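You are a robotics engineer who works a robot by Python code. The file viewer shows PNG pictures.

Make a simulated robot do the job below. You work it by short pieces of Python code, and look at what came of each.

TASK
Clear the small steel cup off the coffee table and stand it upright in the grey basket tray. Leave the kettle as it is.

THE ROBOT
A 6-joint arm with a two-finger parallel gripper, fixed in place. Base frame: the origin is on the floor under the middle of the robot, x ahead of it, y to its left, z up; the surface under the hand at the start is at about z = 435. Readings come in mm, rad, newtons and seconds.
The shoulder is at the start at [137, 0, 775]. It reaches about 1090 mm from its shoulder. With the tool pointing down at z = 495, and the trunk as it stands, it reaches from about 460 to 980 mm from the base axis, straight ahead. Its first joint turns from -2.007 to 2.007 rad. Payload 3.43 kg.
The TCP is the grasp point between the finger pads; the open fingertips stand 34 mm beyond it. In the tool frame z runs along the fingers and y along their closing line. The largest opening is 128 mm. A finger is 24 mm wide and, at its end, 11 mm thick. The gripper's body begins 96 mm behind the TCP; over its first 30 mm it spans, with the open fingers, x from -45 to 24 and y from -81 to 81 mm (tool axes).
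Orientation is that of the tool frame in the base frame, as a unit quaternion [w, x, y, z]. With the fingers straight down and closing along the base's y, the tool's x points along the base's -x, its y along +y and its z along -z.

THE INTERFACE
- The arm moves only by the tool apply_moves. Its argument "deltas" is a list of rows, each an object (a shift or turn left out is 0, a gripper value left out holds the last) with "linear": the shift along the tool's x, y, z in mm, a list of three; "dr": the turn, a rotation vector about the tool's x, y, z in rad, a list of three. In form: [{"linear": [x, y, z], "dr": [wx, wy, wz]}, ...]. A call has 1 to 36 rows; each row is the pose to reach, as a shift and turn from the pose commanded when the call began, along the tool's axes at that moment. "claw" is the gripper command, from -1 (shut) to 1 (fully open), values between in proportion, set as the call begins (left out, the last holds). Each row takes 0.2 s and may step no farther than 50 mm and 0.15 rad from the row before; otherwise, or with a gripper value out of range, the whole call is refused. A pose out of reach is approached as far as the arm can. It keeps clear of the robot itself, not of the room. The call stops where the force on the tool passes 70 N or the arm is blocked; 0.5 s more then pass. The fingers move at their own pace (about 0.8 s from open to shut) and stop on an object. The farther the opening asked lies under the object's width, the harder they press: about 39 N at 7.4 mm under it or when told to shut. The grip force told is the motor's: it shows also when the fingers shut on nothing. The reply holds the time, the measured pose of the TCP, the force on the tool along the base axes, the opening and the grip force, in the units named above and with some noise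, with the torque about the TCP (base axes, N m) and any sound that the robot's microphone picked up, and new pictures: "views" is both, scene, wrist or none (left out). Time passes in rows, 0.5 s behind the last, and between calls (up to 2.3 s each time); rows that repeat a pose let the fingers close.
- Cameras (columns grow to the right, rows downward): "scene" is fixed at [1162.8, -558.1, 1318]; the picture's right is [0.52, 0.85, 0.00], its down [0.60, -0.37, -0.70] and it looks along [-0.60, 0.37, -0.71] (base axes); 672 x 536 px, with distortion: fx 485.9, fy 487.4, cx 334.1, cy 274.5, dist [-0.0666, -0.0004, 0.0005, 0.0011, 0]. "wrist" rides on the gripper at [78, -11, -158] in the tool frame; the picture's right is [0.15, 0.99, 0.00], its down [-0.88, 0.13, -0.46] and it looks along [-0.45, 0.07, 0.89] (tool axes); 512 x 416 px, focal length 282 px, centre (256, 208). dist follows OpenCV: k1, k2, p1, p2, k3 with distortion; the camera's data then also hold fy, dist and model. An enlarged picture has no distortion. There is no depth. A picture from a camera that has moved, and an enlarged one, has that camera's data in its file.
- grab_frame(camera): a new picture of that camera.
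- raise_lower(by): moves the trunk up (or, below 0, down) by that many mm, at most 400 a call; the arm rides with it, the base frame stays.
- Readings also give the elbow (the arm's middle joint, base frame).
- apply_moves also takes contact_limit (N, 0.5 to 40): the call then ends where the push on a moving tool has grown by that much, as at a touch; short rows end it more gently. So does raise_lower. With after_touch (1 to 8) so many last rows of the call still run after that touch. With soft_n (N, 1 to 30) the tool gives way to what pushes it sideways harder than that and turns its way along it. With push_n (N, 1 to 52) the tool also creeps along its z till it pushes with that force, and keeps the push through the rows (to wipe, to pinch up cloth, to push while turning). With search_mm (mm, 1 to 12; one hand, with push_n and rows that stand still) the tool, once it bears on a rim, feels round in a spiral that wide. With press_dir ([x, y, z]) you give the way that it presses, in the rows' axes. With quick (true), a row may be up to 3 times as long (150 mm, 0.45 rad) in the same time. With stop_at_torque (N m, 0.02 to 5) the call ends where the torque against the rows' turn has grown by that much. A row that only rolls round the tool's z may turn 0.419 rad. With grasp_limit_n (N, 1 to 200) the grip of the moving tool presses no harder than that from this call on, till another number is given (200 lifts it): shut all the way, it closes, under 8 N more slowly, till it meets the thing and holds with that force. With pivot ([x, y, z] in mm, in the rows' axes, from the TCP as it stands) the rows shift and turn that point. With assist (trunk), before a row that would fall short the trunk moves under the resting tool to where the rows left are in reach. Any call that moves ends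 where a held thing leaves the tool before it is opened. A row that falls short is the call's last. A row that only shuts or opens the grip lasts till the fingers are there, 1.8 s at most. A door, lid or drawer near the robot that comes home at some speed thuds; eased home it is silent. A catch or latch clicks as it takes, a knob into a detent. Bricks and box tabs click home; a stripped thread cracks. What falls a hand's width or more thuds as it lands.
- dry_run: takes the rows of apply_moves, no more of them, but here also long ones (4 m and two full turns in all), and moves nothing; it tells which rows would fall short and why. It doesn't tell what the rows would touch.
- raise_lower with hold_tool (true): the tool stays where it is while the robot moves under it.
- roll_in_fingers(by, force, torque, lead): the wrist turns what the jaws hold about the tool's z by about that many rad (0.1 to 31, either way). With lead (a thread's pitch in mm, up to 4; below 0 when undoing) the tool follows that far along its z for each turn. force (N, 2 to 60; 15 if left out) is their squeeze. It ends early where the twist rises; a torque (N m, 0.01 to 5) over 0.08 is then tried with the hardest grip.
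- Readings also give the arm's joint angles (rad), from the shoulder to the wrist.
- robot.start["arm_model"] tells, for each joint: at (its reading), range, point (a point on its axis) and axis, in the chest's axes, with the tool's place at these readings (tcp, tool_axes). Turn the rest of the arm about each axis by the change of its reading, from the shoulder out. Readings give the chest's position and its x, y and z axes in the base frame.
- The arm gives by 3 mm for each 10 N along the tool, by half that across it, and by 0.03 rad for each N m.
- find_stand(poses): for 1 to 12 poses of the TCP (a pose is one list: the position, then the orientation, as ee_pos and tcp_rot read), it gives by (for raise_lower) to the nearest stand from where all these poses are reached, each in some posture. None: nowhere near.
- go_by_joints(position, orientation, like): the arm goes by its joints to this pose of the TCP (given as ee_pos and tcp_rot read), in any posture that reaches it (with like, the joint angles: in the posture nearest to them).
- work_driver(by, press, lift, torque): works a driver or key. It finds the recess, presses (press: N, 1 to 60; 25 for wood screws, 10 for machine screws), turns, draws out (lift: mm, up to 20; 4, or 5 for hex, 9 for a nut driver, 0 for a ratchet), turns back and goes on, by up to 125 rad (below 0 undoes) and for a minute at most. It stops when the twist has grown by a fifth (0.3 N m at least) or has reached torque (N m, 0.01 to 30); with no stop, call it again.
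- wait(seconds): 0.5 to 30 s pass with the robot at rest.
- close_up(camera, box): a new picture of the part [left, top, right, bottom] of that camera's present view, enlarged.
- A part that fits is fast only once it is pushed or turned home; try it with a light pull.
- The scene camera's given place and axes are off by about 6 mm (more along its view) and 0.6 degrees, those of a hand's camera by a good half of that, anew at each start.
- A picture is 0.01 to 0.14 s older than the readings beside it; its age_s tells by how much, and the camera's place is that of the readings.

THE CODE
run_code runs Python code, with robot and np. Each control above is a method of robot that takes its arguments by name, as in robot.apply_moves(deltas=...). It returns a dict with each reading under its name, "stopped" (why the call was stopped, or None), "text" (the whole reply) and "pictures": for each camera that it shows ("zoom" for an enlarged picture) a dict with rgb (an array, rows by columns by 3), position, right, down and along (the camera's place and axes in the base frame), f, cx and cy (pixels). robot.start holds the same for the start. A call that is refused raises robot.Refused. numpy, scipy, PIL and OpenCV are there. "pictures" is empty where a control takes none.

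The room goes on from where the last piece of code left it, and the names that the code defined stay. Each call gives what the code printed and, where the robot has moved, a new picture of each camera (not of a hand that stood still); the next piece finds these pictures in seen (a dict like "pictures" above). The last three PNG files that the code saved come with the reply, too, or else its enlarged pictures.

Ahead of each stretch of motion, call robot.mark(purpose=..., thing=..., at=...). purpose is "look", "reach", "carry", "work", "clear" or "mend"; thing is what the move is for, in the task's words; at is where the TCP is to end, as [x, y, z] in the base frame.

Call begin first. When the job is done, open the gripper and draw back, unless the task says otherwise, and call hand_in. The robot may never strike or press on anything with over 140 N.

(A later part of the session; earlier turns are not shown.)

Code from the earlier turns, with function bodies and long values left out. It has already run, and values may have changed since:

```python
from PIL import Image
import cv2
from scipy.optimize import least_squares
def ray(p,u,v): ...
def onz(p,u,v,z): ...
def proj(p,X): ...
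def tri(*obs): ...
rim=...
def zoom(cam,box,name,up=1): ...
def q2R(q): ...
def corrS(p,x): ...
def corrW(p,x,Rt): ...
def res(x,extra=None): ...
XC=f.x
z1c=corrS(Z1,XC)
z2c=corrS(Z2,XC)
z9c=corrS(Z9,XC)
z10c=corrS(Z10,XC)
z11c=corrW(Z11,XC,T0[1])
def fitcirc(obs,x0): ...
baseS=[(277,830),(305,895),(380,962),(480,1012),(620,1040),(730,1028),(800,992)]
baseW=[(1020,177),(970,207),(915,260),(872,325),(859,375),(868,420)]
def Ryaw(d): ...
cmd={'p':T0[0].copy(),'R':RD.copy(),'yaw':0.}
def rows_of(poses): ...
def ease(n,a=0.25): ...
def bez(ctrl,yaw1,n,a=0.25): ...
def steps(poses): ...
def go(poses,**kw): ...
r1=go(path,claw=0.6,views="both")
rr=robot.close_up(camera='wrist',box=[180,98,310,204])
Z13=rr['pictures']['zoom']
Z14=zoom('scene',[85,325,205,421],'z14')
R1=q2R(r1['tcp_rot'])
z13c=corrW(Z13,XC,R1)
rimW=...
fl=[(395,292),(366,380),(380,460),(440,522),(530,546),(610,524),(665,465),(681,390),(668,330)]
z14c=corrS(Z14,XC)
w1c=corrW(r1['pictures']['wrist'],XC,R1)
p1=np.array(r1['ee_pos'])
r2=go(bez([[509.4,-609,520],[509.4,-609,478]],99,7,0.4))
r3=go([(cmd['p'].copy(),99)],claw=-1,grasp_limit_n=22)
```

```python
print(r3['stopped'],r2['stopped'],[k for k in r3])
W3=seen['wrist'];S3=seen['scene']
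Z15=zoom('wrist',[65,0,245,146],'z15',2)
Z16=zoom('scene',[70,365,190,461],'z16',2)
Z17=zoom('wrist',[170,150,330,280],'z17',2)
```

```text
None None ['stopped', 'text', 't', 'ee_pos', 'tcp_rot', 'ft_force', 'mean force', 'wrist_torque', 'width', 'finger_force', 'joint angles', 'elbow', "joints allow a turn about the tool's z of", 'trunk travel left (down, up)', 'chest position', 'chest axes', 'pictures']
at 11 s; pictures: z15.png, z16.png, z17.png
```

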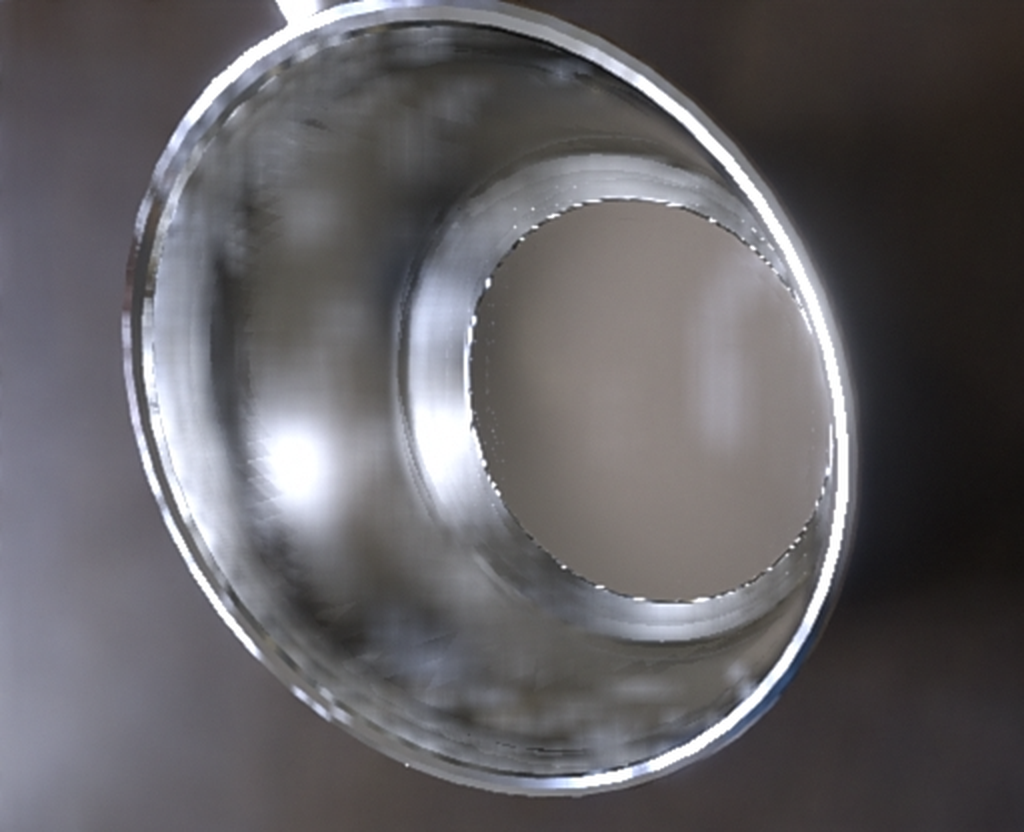

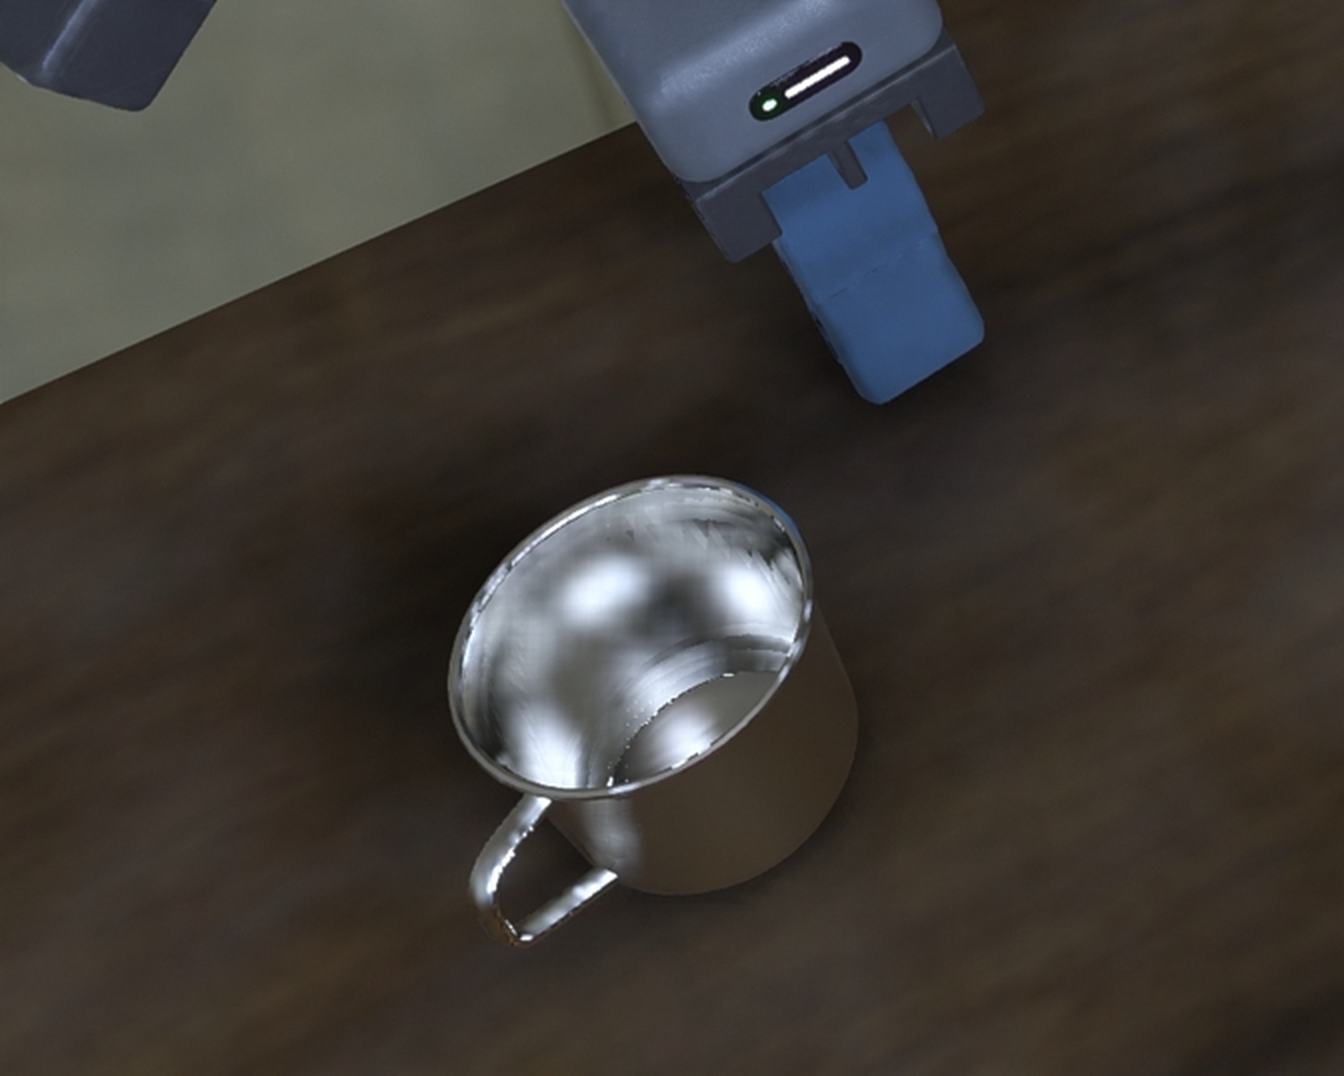

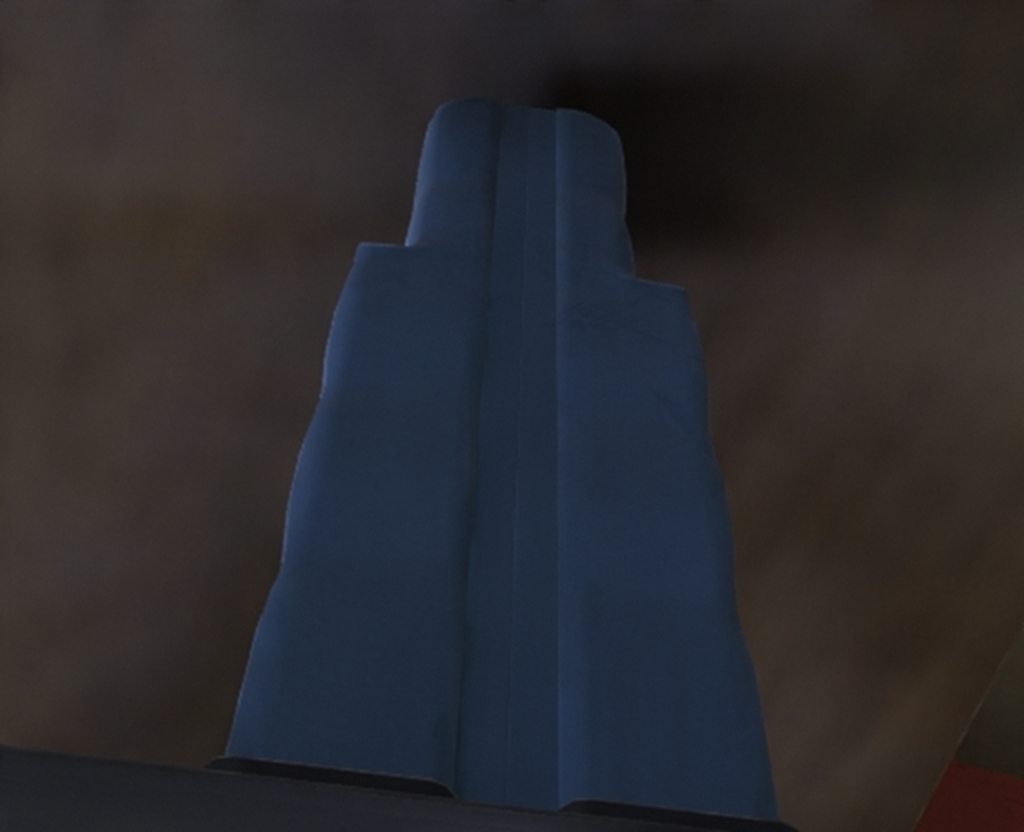

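```python
R3=q2R(r3['tcp_rot']);z15c=corrW(Z15,XC,R3);z16c=corrS(Z16,XC)
rimW=[(250,48),(165,150),(122,310),(145,490),(230,638),(370,750),(550,797),(700,762),(810,660),(858,480),(830,295),(730,130),(600,35)]
rimS=[(448,690),(470,607),(530,535),(610,490),(690,475),(765,497),(808,555),(812,620),(780,695),(715,758),(640,793),(570,799),(500,778),(460,738)]
c,e=fitcirc([(z16c,rimS,2),(z15c,rimW,2)],[560,-670,485,30]);print(c,e)
h1=onz(z16c,535/2,800/2,481);h2=onz(z16c,485/2,885/2,479);print(h1,h2,np.degrees(np.arctan2(*(h2-c[:3])[1::-1])))
print('tool',R3.T@(c[:3]-np.array(r3['ee_pos'])))
g=robot.grab_frame(camera='wrist')['pictures']['wrist']
print(np.abs(g['rgb'].astype(float)-W3['rgb'])[0:150,70:230].mean(),g['position'],W3['position'])
```

```text
[ 573.395 -666.166  487.465   31.016] 0.5811453448557984
[ 591.301 -689.658  481.   ] [ 601.129 -701.095  479.   ] -51.55098244976575
tool [ 64.774 -54.752  -8.706]
6.059472222222222 [ 531.8 -686.   637. ] [ 531.8 -686.   637. ]
at 11 s; pictures: none, as the robot has not moved
```

```python
a=cv2.cvtColor(g['rgb'],cv2.COLOR_RGB2GRAY)[0:150,70:230].astype(np.float32);b=cv2.cvtColor(W3['rgb'],cv2.COLOR_RGB2GRAY)[0:150,70:230].astype(np.float32)
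sh=cv2.phaseCorrelate(a,b);print(sh)
assert np.hypot(*sh[0])<1.5
robot.mark(purpose="mend",thing="small steel cup",at=[573.4,-666,476])
path=bez([[509.4,-609,545],[525,-620,560],[573.4,-666,555],[573.4,-666,535]],106,10,0.35)
print(steps(path));print(np.array([p for p,y in path]))
r4=go(path,claw=0.5,views='wrist')
Z18=zoom('wrist',[175,95,325,217],'z18',2)
```

```text
((0.0033648071542842217, 0.006268884448758172), 0.995951013803482)
(np.float64(19.04966086302503), np.float64(0.016385130558455918))
[[ 509.425 -609.018  482.253]
 [ 509.811 -609.302  494.116]
 [ 511.603 -610.688  511.095]
 [ 516.606 -614.769  528.991]
 [ 526.422 -623.157  542.923]
 [ 539.736 -634.951  549.746]
 [ 553.812 -647.747  550.373]
 [ 565.951 -658.995  546.237]
 [ 572.616 -665.257  539.023]
 [ 573.4   -666.     535.   ]]
t: 13.1
ee_pos: [572.7, -666.8, 536.8]
tcp_rot: [-0.002, 0.799, -0.602, 0.0]
ft_force: [0.8, 0.0, 0.1]
wrist_torque: [-0.02, -0.02, 0.02]
width: 96.3
finger_force: 0.2
joint angles: [0.993, 1.121, 0.0, 0.867, 0.003, 1.154, -2.847]
elbow: [352.9, -333.7, 921.8]
joints allow a turn about the tool's z of: [5.76, -0.175]
trunk travel left (down, up): [-290.0, 500.0]
chest position: [137.1, -0.1, 775.3]
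chest axes: [[1.0, 0.0, -0.0001], [0.0, 1.0, 0.0002], [0.0001, -0.0002, 1.0]]
at 13 s; pictures: scene, wrist, z18.png
```

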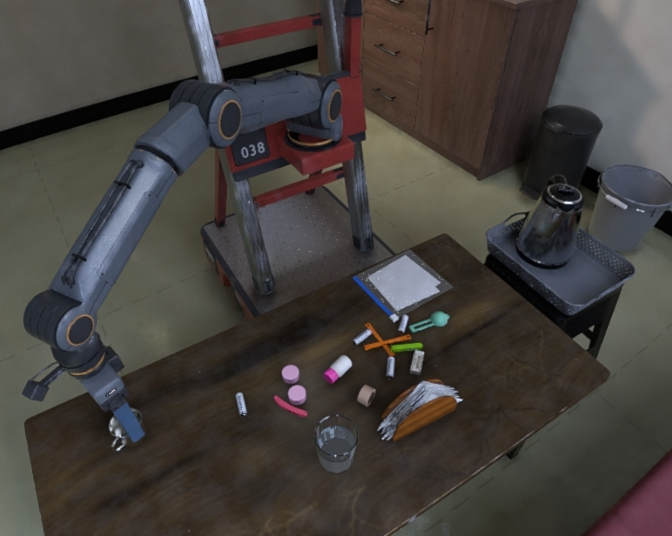

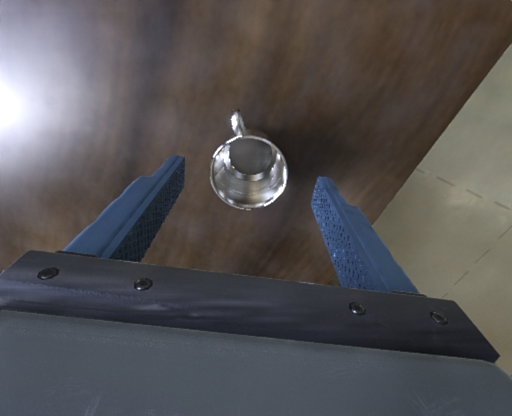

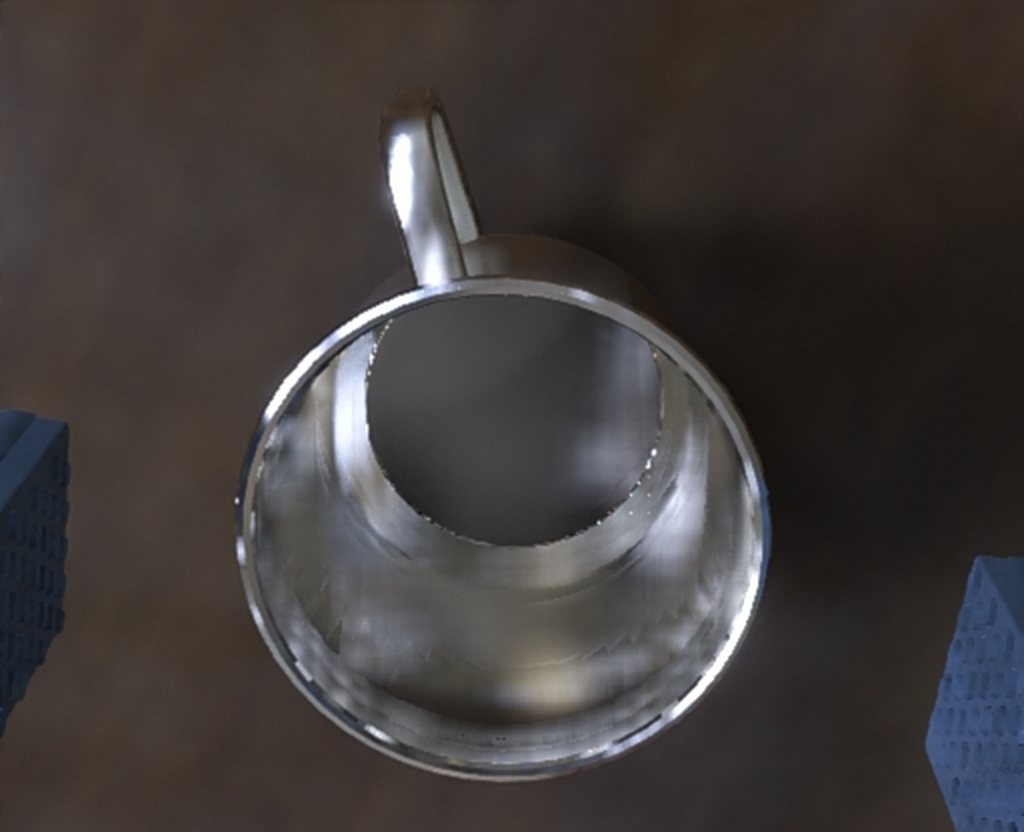

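```python
R4=q2R(r4['tcp_rot']);z18c=corrW(Z18,XC,R4)
rimW2=[(500,277),(400,294),(310,350),(255,430),(235,525),(258,635),(325,720),(420,770),(510,781),(620,757),(705,695),(757,605),(771,520),(745,420),(680,338),(595,291)]
c2,e=fitcirc([(z16c,rimS,2),(z15c,rimW,2),(z18c,rimW2,2)],[570,-666,485,30]);print(c2,e)
print(fitcirc([(z15c,rimW,2),(z18c,rimW2,2)],[570,-666,485,30]))
assert np.hypot(c2[0]-573.4,c2[1]+666)<4
G=np.array([c2[0],c2[1]+0.7,476])
robot.mark(purpose="reach",thing="small steel cup",at=G.tolist())
r5=go(bez([G],106,6,0.4),views='wrist')
```

```text
[ 573.335 -666.276  487.328   31.004] 0.6319869521370123
(array([ 573.336, -666.303,  487.354,   31.017]), np.float64(0.6261366615870259))
t: 14.8
ee_pos: [572.8, -665.7, 474.9]
tcp_rot: [-0.002, 0.799, -0.602, 0.0]
ft_force: [-1.2, -0.1, 1.0]
wrist_torque: [-0.02, 0.01, -0.02]
width: 96.3
finger_force: 0.0
joint angles: [0.991, 1.199, 0.0, 0.864, 0.005, 1.079, -2.847]
elbow: [358.6, -341.4, 889.0]
joints allow a turn about the tool's z of: [5.76, -0.175]
trunk travel left (down, up): [-290.0, 500.0]
chest position: [137.1, -0.1, 775.3]
chest axes: [[1.0, 0.0, -0.0001], [0.0, 1.0, 0.0001], [0.0001, -0.0001, 1.0]]
at 15 s; pictures: scene, wrist
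```

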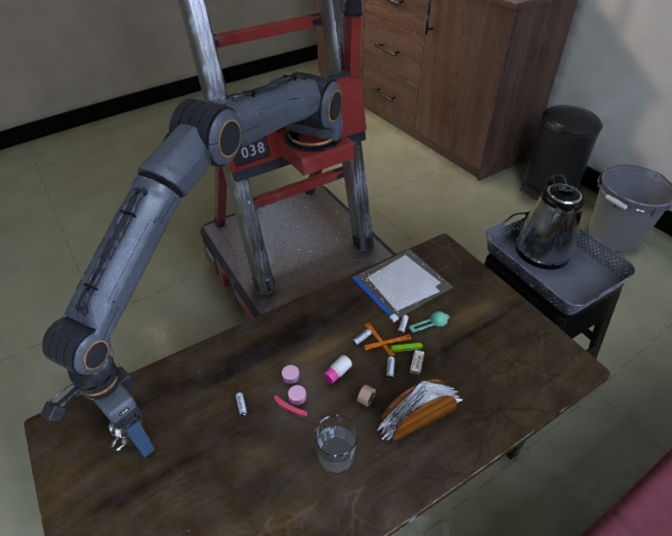

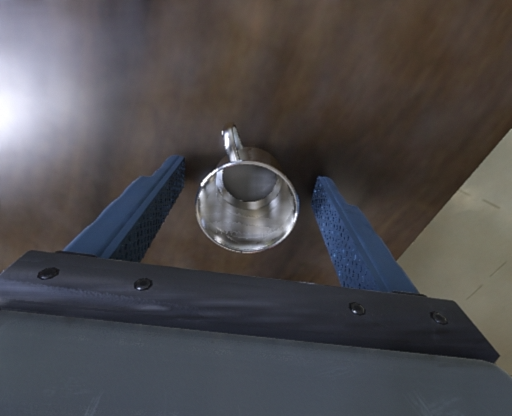

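```python
r6=go([(cmd['p'].copy(),106)],claw=-1,grasp_limit_n=7.5,views='wrist')
```

```text
t: 17.7
ee_pos: [574.0, -666.2, 476.5]
tcp_rot: [-0.002, 0.799, -0.602, 0.0]
ft_force: [-1.0, 0.3, 0.9]
mean force: [0.05, -0.05, 0.08]
wrist_torque: [-0.03, 0.0, -0.01]
width: 59.2
finger_force: 9.6
joint angles: [0.993, 1.201, 0.0, 0.859, 0.003, 1.082, -2.847]
elbow: [358.6, -341.4, 889.0]
joints allow a turn about the tool's z of: [5.76, -0.175]
trunk travel left (down, up): [-290.0, 500.0]
chest position: [137.1, -0.1, 775.3]
chest axes: [[1.0, 0.0, -0.0001], [0.0, 1.0, 0.0001], [0.0001, -0.0001, 1.0]]
at 18 s; pictures: scene, wrist
```

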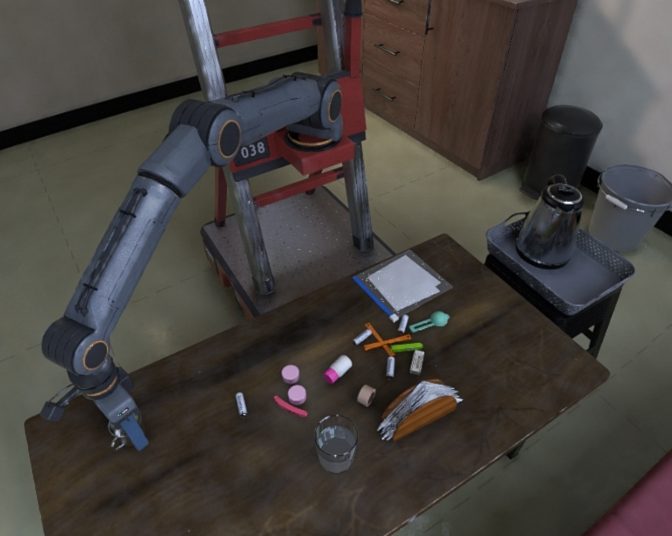

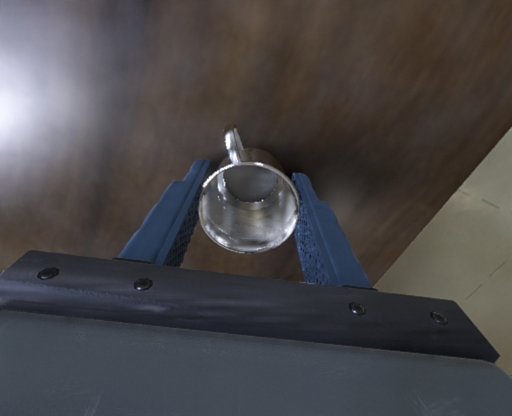

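```python
W6=seen['wrist']
path=bez([[573,-666,640],[573,-666,680],[660,-250,640],[755,250,640],[748,402,660],[748,402,585]],142,35,0.22)
print(steps(path));print(np.array([p for p,y in path]).round()[[0,1,2,3,4,5,8,12,16,20,24,27,29,31,33,34]])
d=robot.dry_run(deltas=rows_of(path))['text'];print(d)
assert 'every row' in d and steps(path)[0]<50
robot.mark(purpose="carry",thing="small steel cup",at=[748,402,456])
r7=go(path,grasp_limit_n=12,views='both')
```

```text
(np.float64(41.05914214236884), np.float64(0.021368519224880256))
[[ 573. -666.  480.]
 [ 573. -666.  493.]
 [ 573. -665.  513.]
 [ 574. -663.  539.]
 [ 576. -653.  570.]
 [ 581. -629.  598.]
 [ 603. -517.  635.]
 [ 634. -356.  646.]
 [ 664. -194.  648.]
 [ 692.  -33.  646.]
 [ 718.  130.  643.]
 [ 735.  251.  637.]
 [ 743.  327.  630.]
 [ 748.  384.  614.]
 [ 748.  402.  589.]
 [ 748.  402.  585.]]
every row is in reach
t: 25.2
ee_pos: [747.8, 400.6, 585.4]
tcp_rot: [0.001, 0.945, -0.326, 0.001]
ft_force: [0.6, -0.7, -0.4]
wrist_torque: [-0.04, -0.01, 0.03]
width: 59.2
finger_force: 9.3
joint angles: [-0.581, 0.867, 0.0, 1.236, -0.002, 1.038, -1.895]
elbow: [427.3, 192.2, 1015.7]
joints allow a turn about the tool's z of: [4.887, -1.047]
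trunk travel left (down, up): [-290.0, 500.0]
chest position: [137.2, 0.1, 775.3]
chest axes: [[1.0, 0.0, -0.0001], [0.0, 1.0, -0.0001], [0.0001, 0.0001, 1.0]]
at 25 s; pictures: scene, wrist
```

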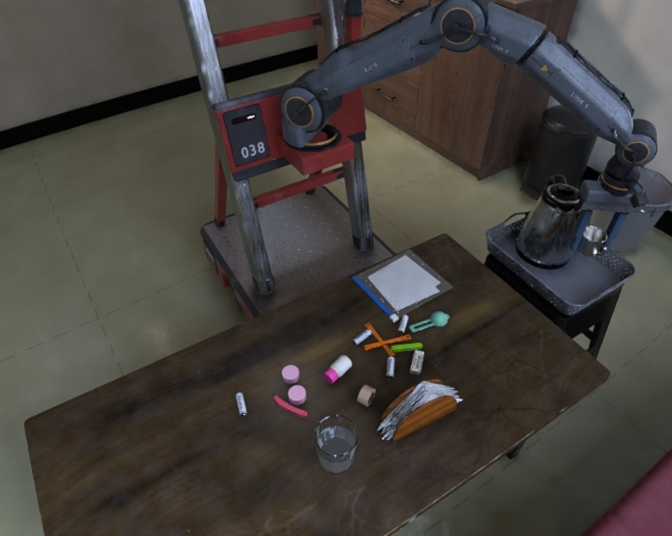

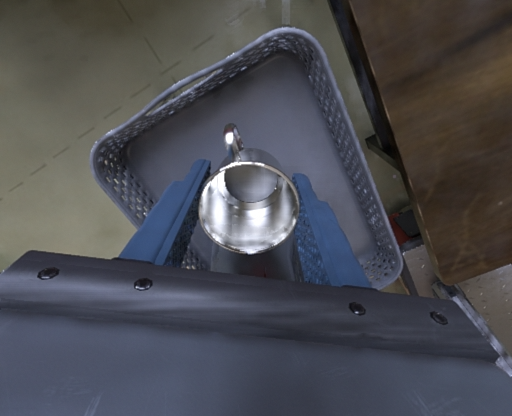

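```python
R7=q2R(r7['tcp_rot']);p7=np.array(r7['ee_pos'])
Z19=zoom('wrist',[70,10,420,295],'z19',2);z19c=corrW(Z19,XC,R7)
Z20=zoom('scene',[490,165,672,320],'z20',2);z20c=corrS(Z20,XC)
def overlay(p,curves,name,up=2,gain=1.5):
    im=cv2.resize(np.clip(p['rgb']*gain,0,255).astype(np.uint8),None,fx=up,fy=up,interpolation=cv2.INTER_CUBIC)
    for P,col in curves:
        for u,v in proj(p,P)*up: cv2.circle(im,(int(u),int(v)),2,col,-1)
    Image.fromarray(im).save(name+'.png')
def circ(x,y,z,r,n=48):
    t=np.linspace(0,2*np.pi,n,endpoint=False);return np.stack([x+r*np.cos(t),y+r*np.sin(t),z+0*t],1)
rimT=np.array([onz(z10c,u/2,v/2,453) for u,v in((0,395),(250,600),(500,795),(580,840),(670,853),(750,835),(1230,565),(1285,500),(1262,440),(1200,385),(950,222),(700,60))]+[onz(z2c,96,240,453)])
cv=[(rimT,(255,0,0)),(circ(613,453,417,75),(0,255,0)),(circ(748,402,411,26),(255,255,0)),(np.array([[659,410,596.]]),(255,0,255)),(circ(*(p7+[0,0,11]),31),(0,255,255))]
overlay(z19c,cv,'z19');overlay(z20c,cv,'z20')
```

```text
at 25 s; pictures: z19.png, z20.png
```

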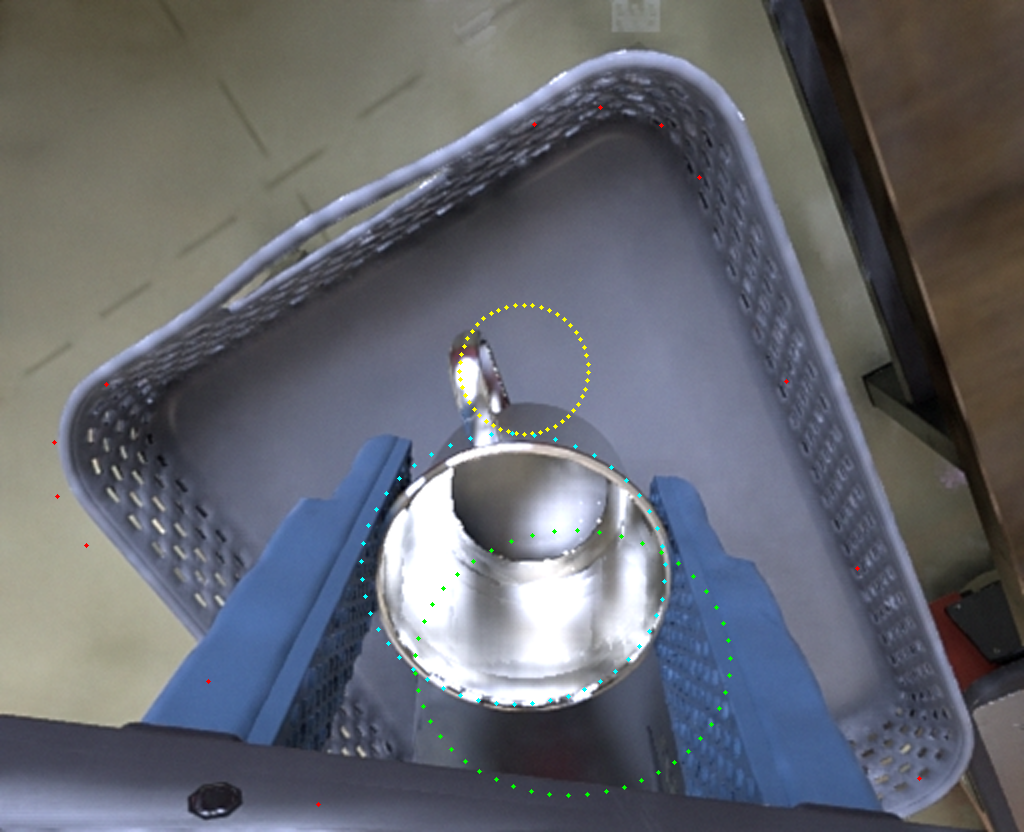

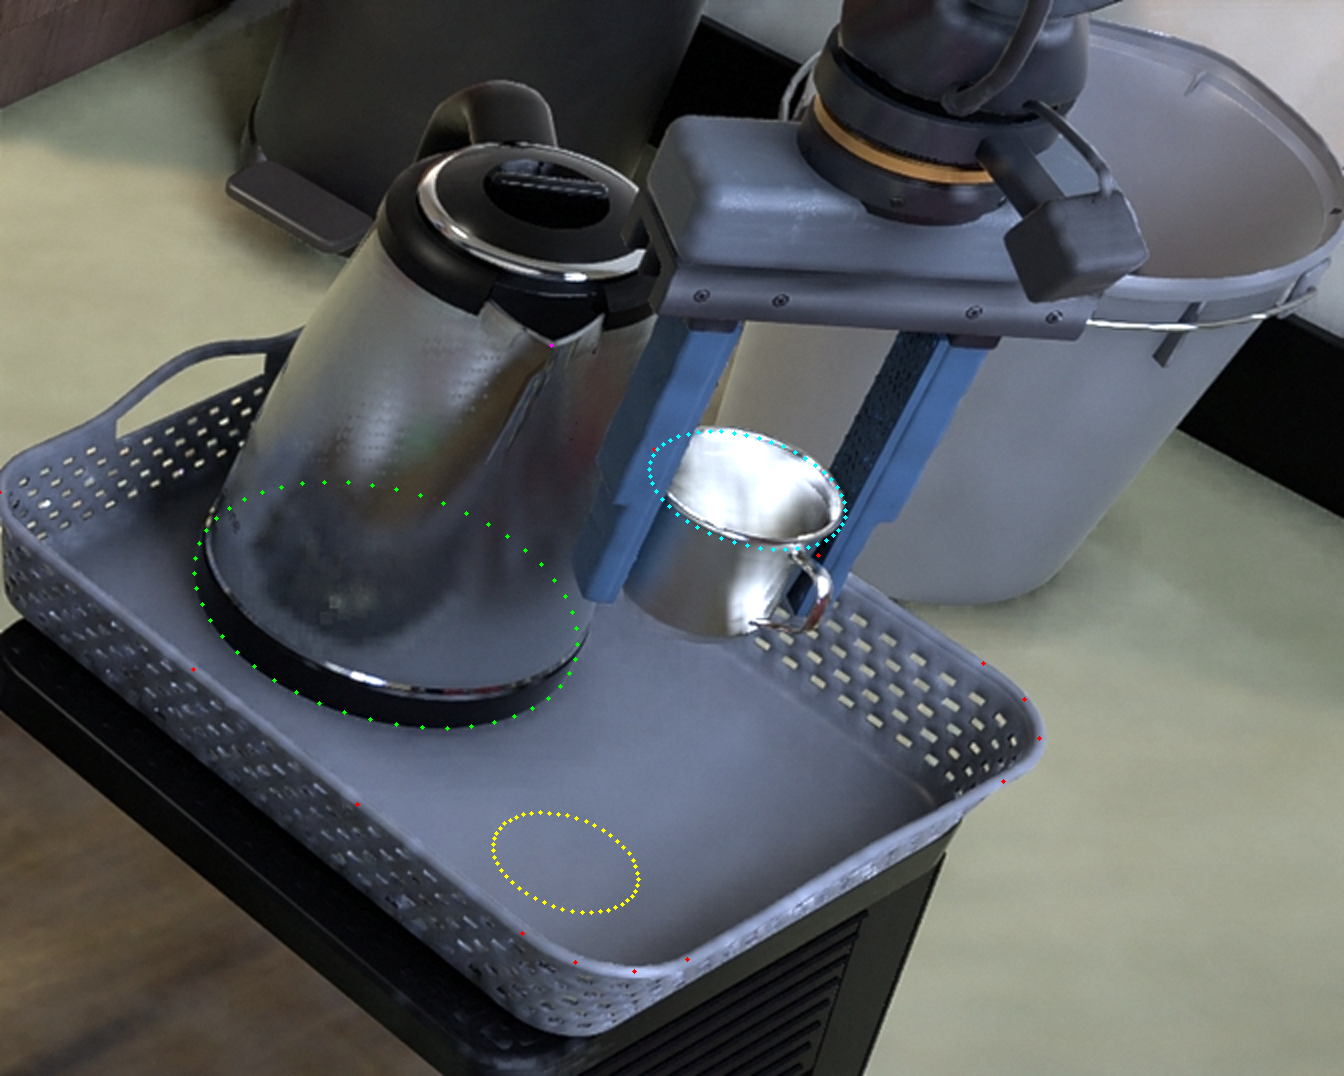

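```python
rimWr=[(200,645),(140,570),(85,500),(68,460),(68,420),(85,388),(130,358),(180,322),(480,135),(560,85),(600,63),(640,57),(680,66),(715,90),(738,130),(790,260),(850,410),(910,560),(960,690),(967,740),(950,778),(905,808)]
rimSc=[(0,395),(250,600),(500,795),(580,840),(670,853),(750,835),(1230,565),(1285,500),(1262,440),(1200,385)]
def dpoly(P,Q):
    out=[]
    for p in P:
        a=Q[:-1];b=Q[1:];t=np.clip(((p-a)*(b-a)).sum(1)/((b-a)**2).sum(1),0,1);out.append(np.linalg.norm(a+t[:,None]*(b-a)-p,axis=1).min())
    return np.array(out)
for z in (460,464,468,472,476):
    Q=np.array([onz(z19c,u/2,v/2,z)[:2] for u,v in rimWr]);P=np.array([onz(z10c,u/2,v/2,z)[:2] for u,v in rimSc]);print(z,dpoly(P,Q).round(1))
print(np.array([onz(z19c,u/2,v/2,468)[:2] for u,v in rimWr]).round().tolist())
print('floor corner',tri((z19c,170/2,410/2),(z10c,1115/2,590/2)))
for z in (415,420,425,430):
    print(z,'floorW',[onz(z19c,u/2,v/2,z)[:2].round().tolist() for u,v in ((172,415),(255,545),(350,285),(620,135),(680,200),(760,420))])
    P=np.array([onz(z9c,u/2,v/2,z) for u,v in baseS]);r=least_squares(lambda q:np.hypot(P[:,0]-q[0],P[:,1]-q[1])-q[2],[610,450,75]);
    s=(1318.5-z)/(1318.5-417);o=z9c['position'];print('  kettle',r.x,'spout',o+(np.array([659,410,596])-o)*s,'floorS',[onz(z10c,u/2,v/2,z)[:2].round().tolist() for u,v in((650,275),(1070,545),(450,895),(0,530))])
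```

```text
460 [10.8  7.8  7.6  7.5  5.9  2.4  0.1  3.6  6.8  8. ]
464 [5.9 3.  2.7 2.6 2.6 0.6 1.8 3.  5.1 5.7]
468 [1.1 1.8 2.1 2.3 0.9 1.5 3.6 2.6 3.4 3.4]
472 [3.7 6.7 6.9 7.2 5.2 3.5 5.3 3.2 1.7 1.1]
476 [ 8.5 11.5 11.8 12.   9.5  5.6  6.9  3.8  0.2  1.2]
[[729.0, 560.0], [766.0, 558.0], [797.0, 556.0], [811.0, 550.0], [822.0, 540.0], [827.0, 527.0], [827.0, 507.0], [828.0, 484.0], [826.0, 371.0], [826.0, 344.0], [825.0, 331.0], [821.0, 321.0], [813.0, 312.0], [803.0, 305.0], [790.0, 303.0], [748.0, 303.0], [693.0, 303.0], [627.0, 303.0], [559.0, 304.0], [533.0, 309.0], [516.0, 321.0], [509.0, 343.0]]
floor corner (array([806.158, 528.285, 427.691]), [0.5, 0.5])
415 floorW [[804.0, 536.0], [741.0, 543.0], [810.0, 443.0], [805.0, 330.0], [775.0, 320.0], [684.0, 327.0]]
  kettle [611.822 454.454  74.366] spout [657.894 412.143 594.397] floorS [[659.0, 542.0], [785.0, 548.0], [781.0, 319.0], [636.0, 320.0]]
420 floorW [[804.0, 533.0], [742.0, 541.0], [810.0, 442.0], [805.0, 331.0], [776.0, 321.0], [686.0, 327.0]]
  kettle [614.841 448.861  73.955] spout [660.659 406.785 598.404] floorS [[662.0, 536.0], [787.0, 542.0], [783.0, 314.0], [639.0, 315.0]]
425 floorW [[805.0, 531.0], [743.0, 538.0], [810.0, 440.0], [805.0, 331.0], [776.0, 322.0], [688.0, 328.0]]
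  kettle [617.861 443.269  73.543] spout [663.423 401.427 602.411] floorS [[665.0, 530.0], [789.0, 536.0], [785.0, 309.0], [642.0, 310.0]]
430 floorW [[805.0, 528.0], [744.0, 535.0], [810.0, 439.0], [805.0, 331.0], [777.0, 322.0], [690.0, 328.0]]
  kettle [620.88  437.676  73.132] spout [666.188 396.069 606.418] floorS [[668.0, 524.0], [791.0, 530.0], [787.0, 304.0], [645.0, 306.0]]
at 25 s; pictures: none, as the robot has not moved
```

```python
robot.mark(purpose="carry",thing="small steel cup",at=[754,402,470])
r8=go(bez([[754,402,555],[754,402,530],[754,402,484]],147,8,0.4))
assert r8['stopped'] is None and np.linalg.norm(r8['ft_force'])<4 and r8['width']>55
r9=go([(np.array([754,402,484-1.5*i]),147) for i in range(1,19)],contact_limit=2.5,views='both')
Z21=zoom('scene',[490,175,672,330],'z21',2)
```

```text
t: 27.0
ee_pos: [753.7, 400.3, 486.4]
tcp_rot: [0.0, 0.959, -0.284, -0.002]
ft_force: [0.3, -0.4, -1.3]
wrist_torque: [-0.02, -0.02, 0.0]
width: 59.2
finger_force: 9.4
joint angles: [-0.576, 1.014, 0.0, 1.216, 0.002, 0.915, -1.991]
elbow: [457.0, 208.0, 961.3]
joints allow a turn about the tool's z of: [4.887, -0.873]
trunk travel left (down, up): [-290.0, 500.0]
chest position: [137.2, 0.1, 775.3]
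chest axes: [[1.0, 0.0, -0.0001], [0.0, 1.0, -0.0001], [0.0001, 0.0001, 1.0]]
t: 31.3
ee_pos: [754.9, 401.0, 460.3]
tcp_rot: [0.0, 0.959, -0.284, -0.001]
ft_force: [0.3, 0.1, 0.3]
wrist_torque: [0.01, -0.04, 0.02]
width: 59.2
finger_force: 9.3
joint angles: [-0.576, 1.058, 0.0, 1.201, 0.002, 0.885, -1.99]
elbow: [460.7, 210.4, 944.3]
joints allow a turn about the tool's z of: [4.887, -0.873]
trunk travel left (down, up): [-290.0, 500.0]
chest position: [137.1, 0.1, 775.3]
chest axes: [[1.0, 0.0, -0.0001], [0.0, 1.0, -0.0001], [0.0001, 0.0001, 1.0]]
stopped in row 18: the force on the tool changed by as much as was asked; the commanded pose now lies on the row's line, as far along as the tool got
at 31 s; pictures: scene, wrist, z21.png
```

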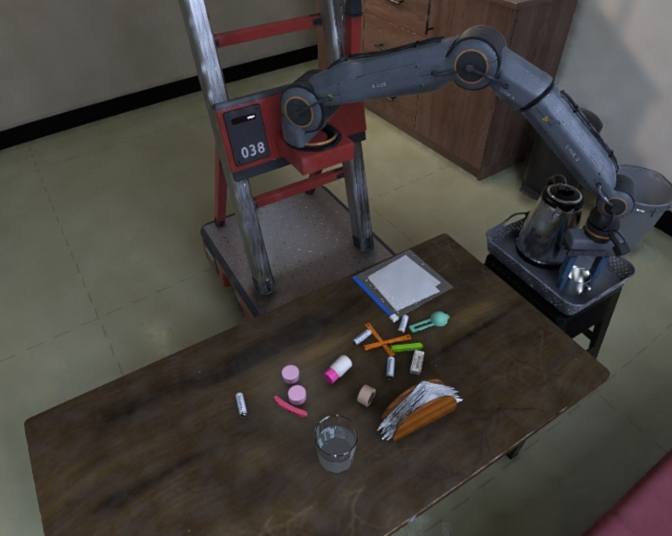

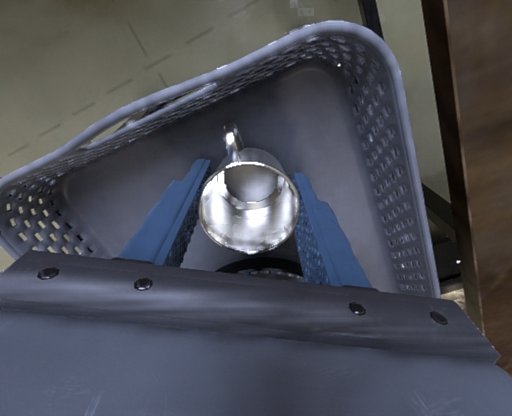

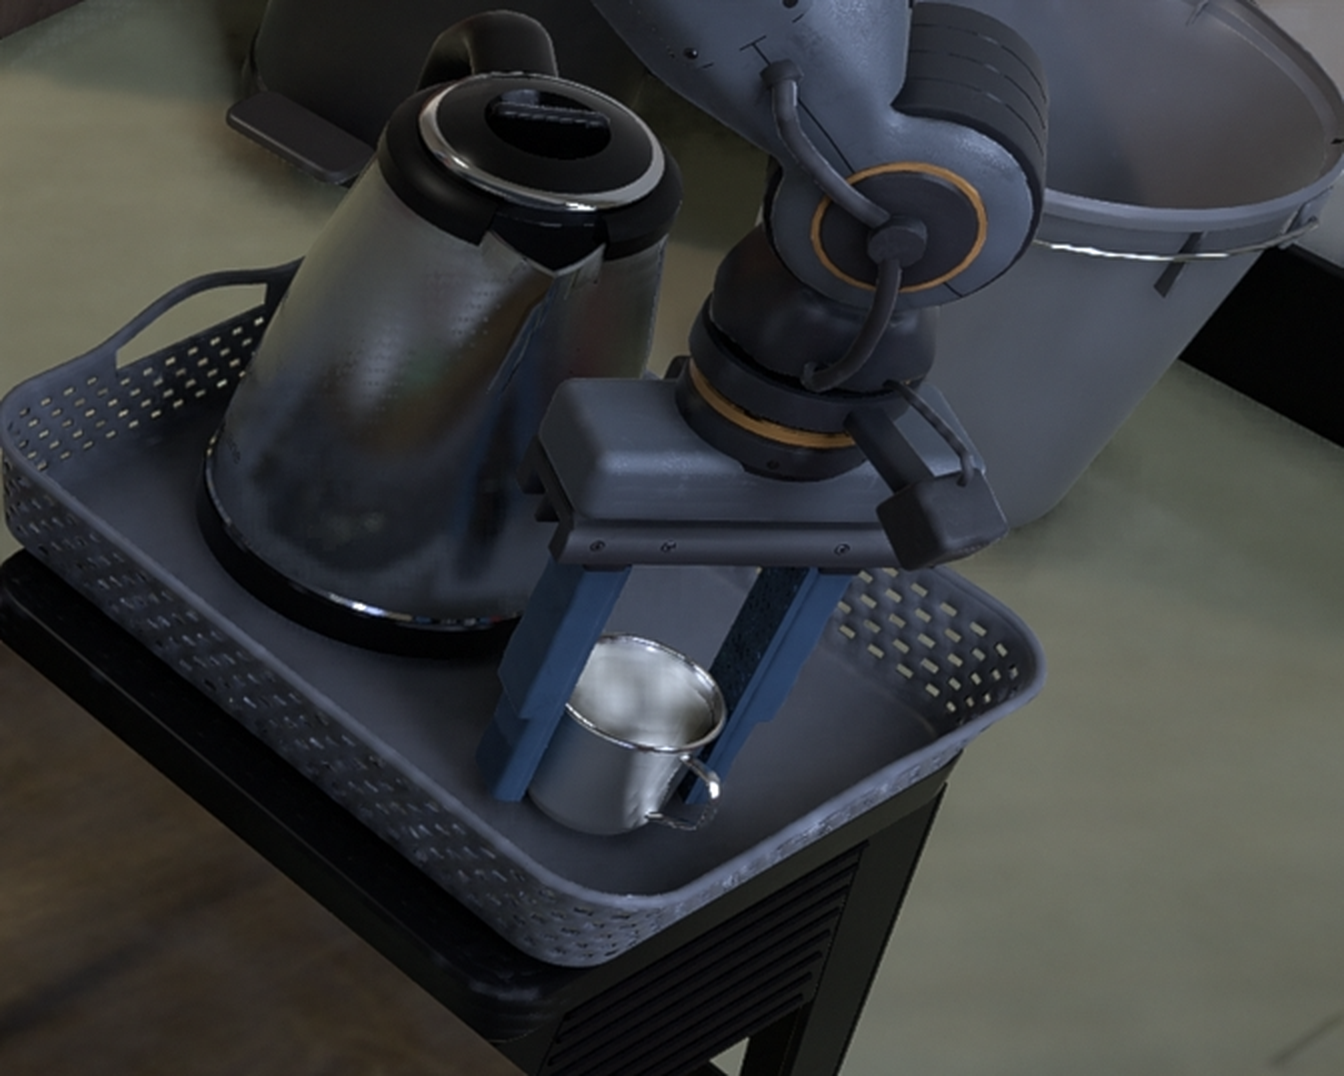

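```python
R9=q2R(r9['tcp_rot']);w9c=corrW(seen['wrist'],XC,R9)
Z22=zoom('wrist',[185,180,325,294],'z22',2);z22c=corrW(Z22,XC,R9)
print(fitcirc([(z9c,baseS,2),(w9c,[(218,269),(235,260.5),(258,257),(280,259),(298,265)],1)],[613,450,420,75]))
print(fitcirc([(z9c,baseS,2),(z11c,baseW,2),(w9c,[(218,269),(235,260.5),(258,257),(280,259),(298,265)],1)],[613,450,420,75]))
overlay(z22c,[(circ(613.3,453,417,74,120),(0,255,0)),(circ(619,441,427,73.4,120),(255,0,0))],'z22')
```

```text
(array([612.562, 453.402, 415.775,  74.169]), np.float64(0.8965572602665048))
(array([613.386, 453.093, 416.58 ,  73.887]), np.float64(1.8494090775842835))
at 31 s; pictures: z22.png
```

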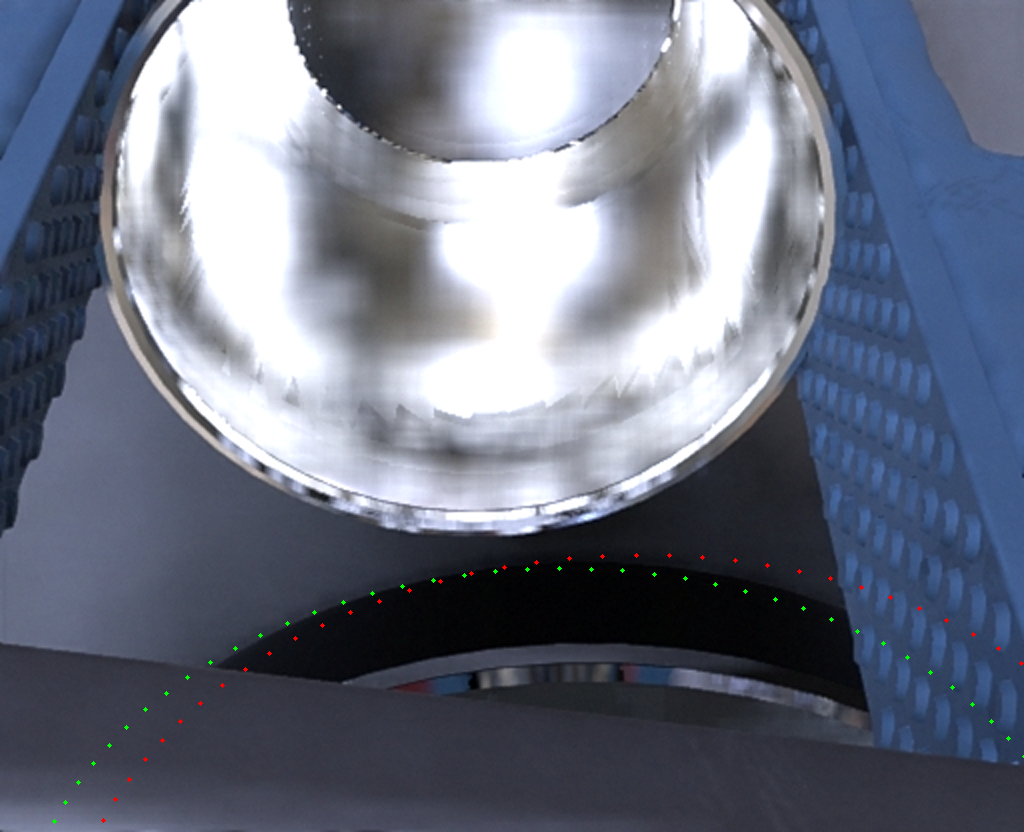

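```python
robot.mark(purpose="clear",thing="small steel cup",at=[754,385,690])
cmd['R']=Ryaw(147);cmd['yaw']=147;cmd['p']=np.array([754,402,460.])
r10=go([(cmd['p'].copy(),147)],claw=0.35)
assert r10['width']>80
r11=go(bez([[754,402,580],[754,402,640],[754,385,690]],147,10,0.35),views='both')
Z23=zoom('scene',[470,160,650,330],'z23',2)
Z24=zoom('scene',[220,290,480,490],'z24')
```

```text
t: 32.0
ee_pos: [754.9, 401.1, 460.0]
tcp_rot: [0.0, 0.959, -0.284, -0.001]
ft_force: [0.3, 0.2, -0.4]
mean force: [-0.06, -0.19, 0.41]
wrist_torque: [-0.01, 0.01, 0.04]
width: 85.8
finger_force: 0.1
joint angles: [-0.576, 1.058, 0.0, 1.201, 0.002, 0.885, -1.99]
elbow: [462.4, 209.3, 947.5]
joints allow a turn about the tool's z of: [4.887, -0.873]
trunk travel left (down, up): [-290.0, 500.0]
chest position: [137.1, 0.1, 775.3]
chest axes: [[1.0, 0.0, -0.0001], [0.0, 1.0, -0.0001], [0.0001, 0.0001, 1.0]]
t: 34.5
ee_pos: [755.5, 384.3, 690.3]
tcp_rot: [-0.001, 0.959, -0.284, -0.001]
ft_force: [0.0, 0.5, -0.1]
wrist_torque: [0.0, -0.04, 0.03]
width: 85.8
finger_force: 0.0
joint angles: [-0.555, 0.763, 0.0, 1.166, 0.002, 1.213, -2.009]
elbow: [410.3, 168.1, 1050.7]
joints allow a turn about the tool's z of: [4.887, -0.873]
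trunk travel left (down, up): [-290.0, 500.0]
chest position: [137.1, 0.1, 775.3]
chest axes: [[1.0, 0.0, -0.0001], [0.0, 1.0, -0.0001], [0.0001, 0.0001, 1.0]]
at 34 s; pictures: scene, wrist, z23.png, z24.png
```

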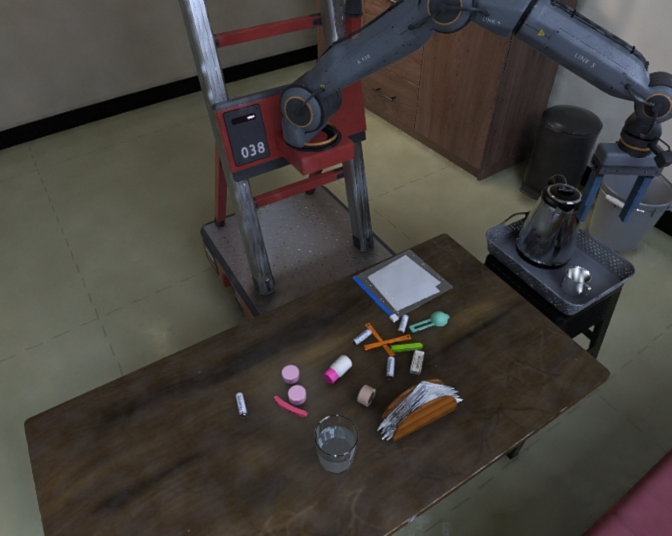

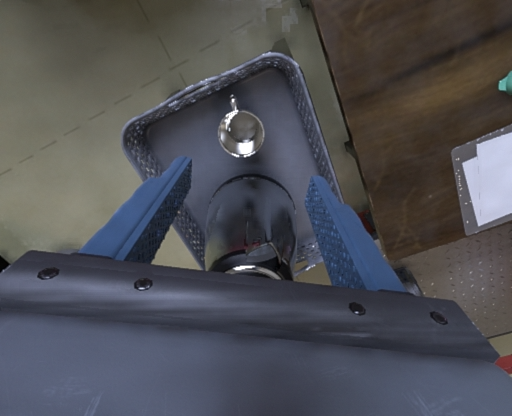

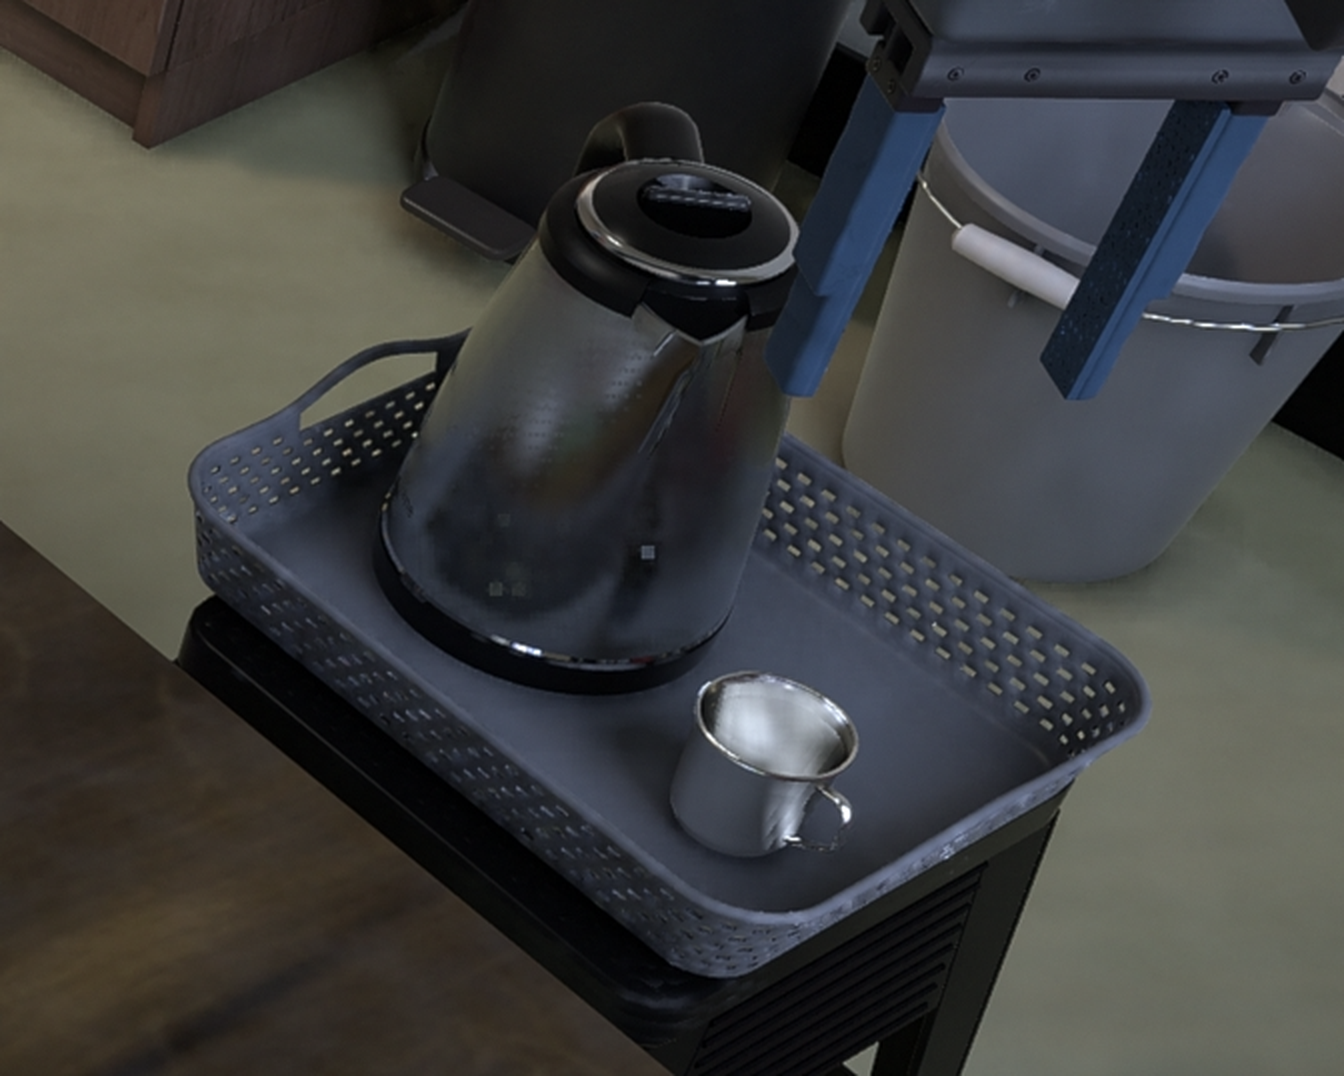

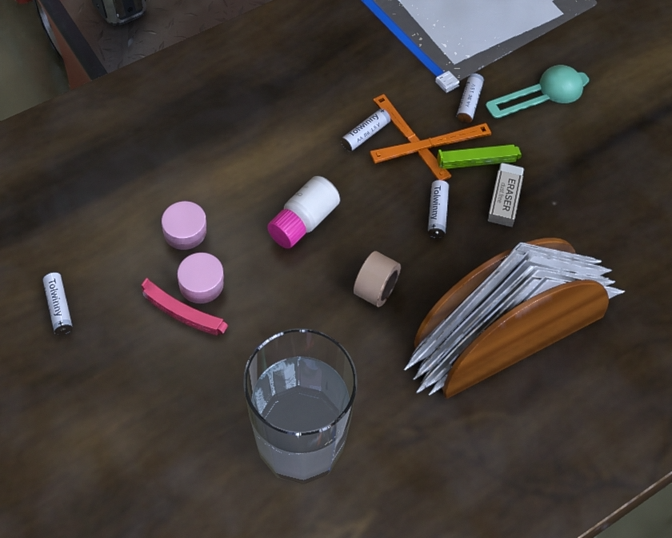

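Request:
hand_in()

```text
Handed in.
```

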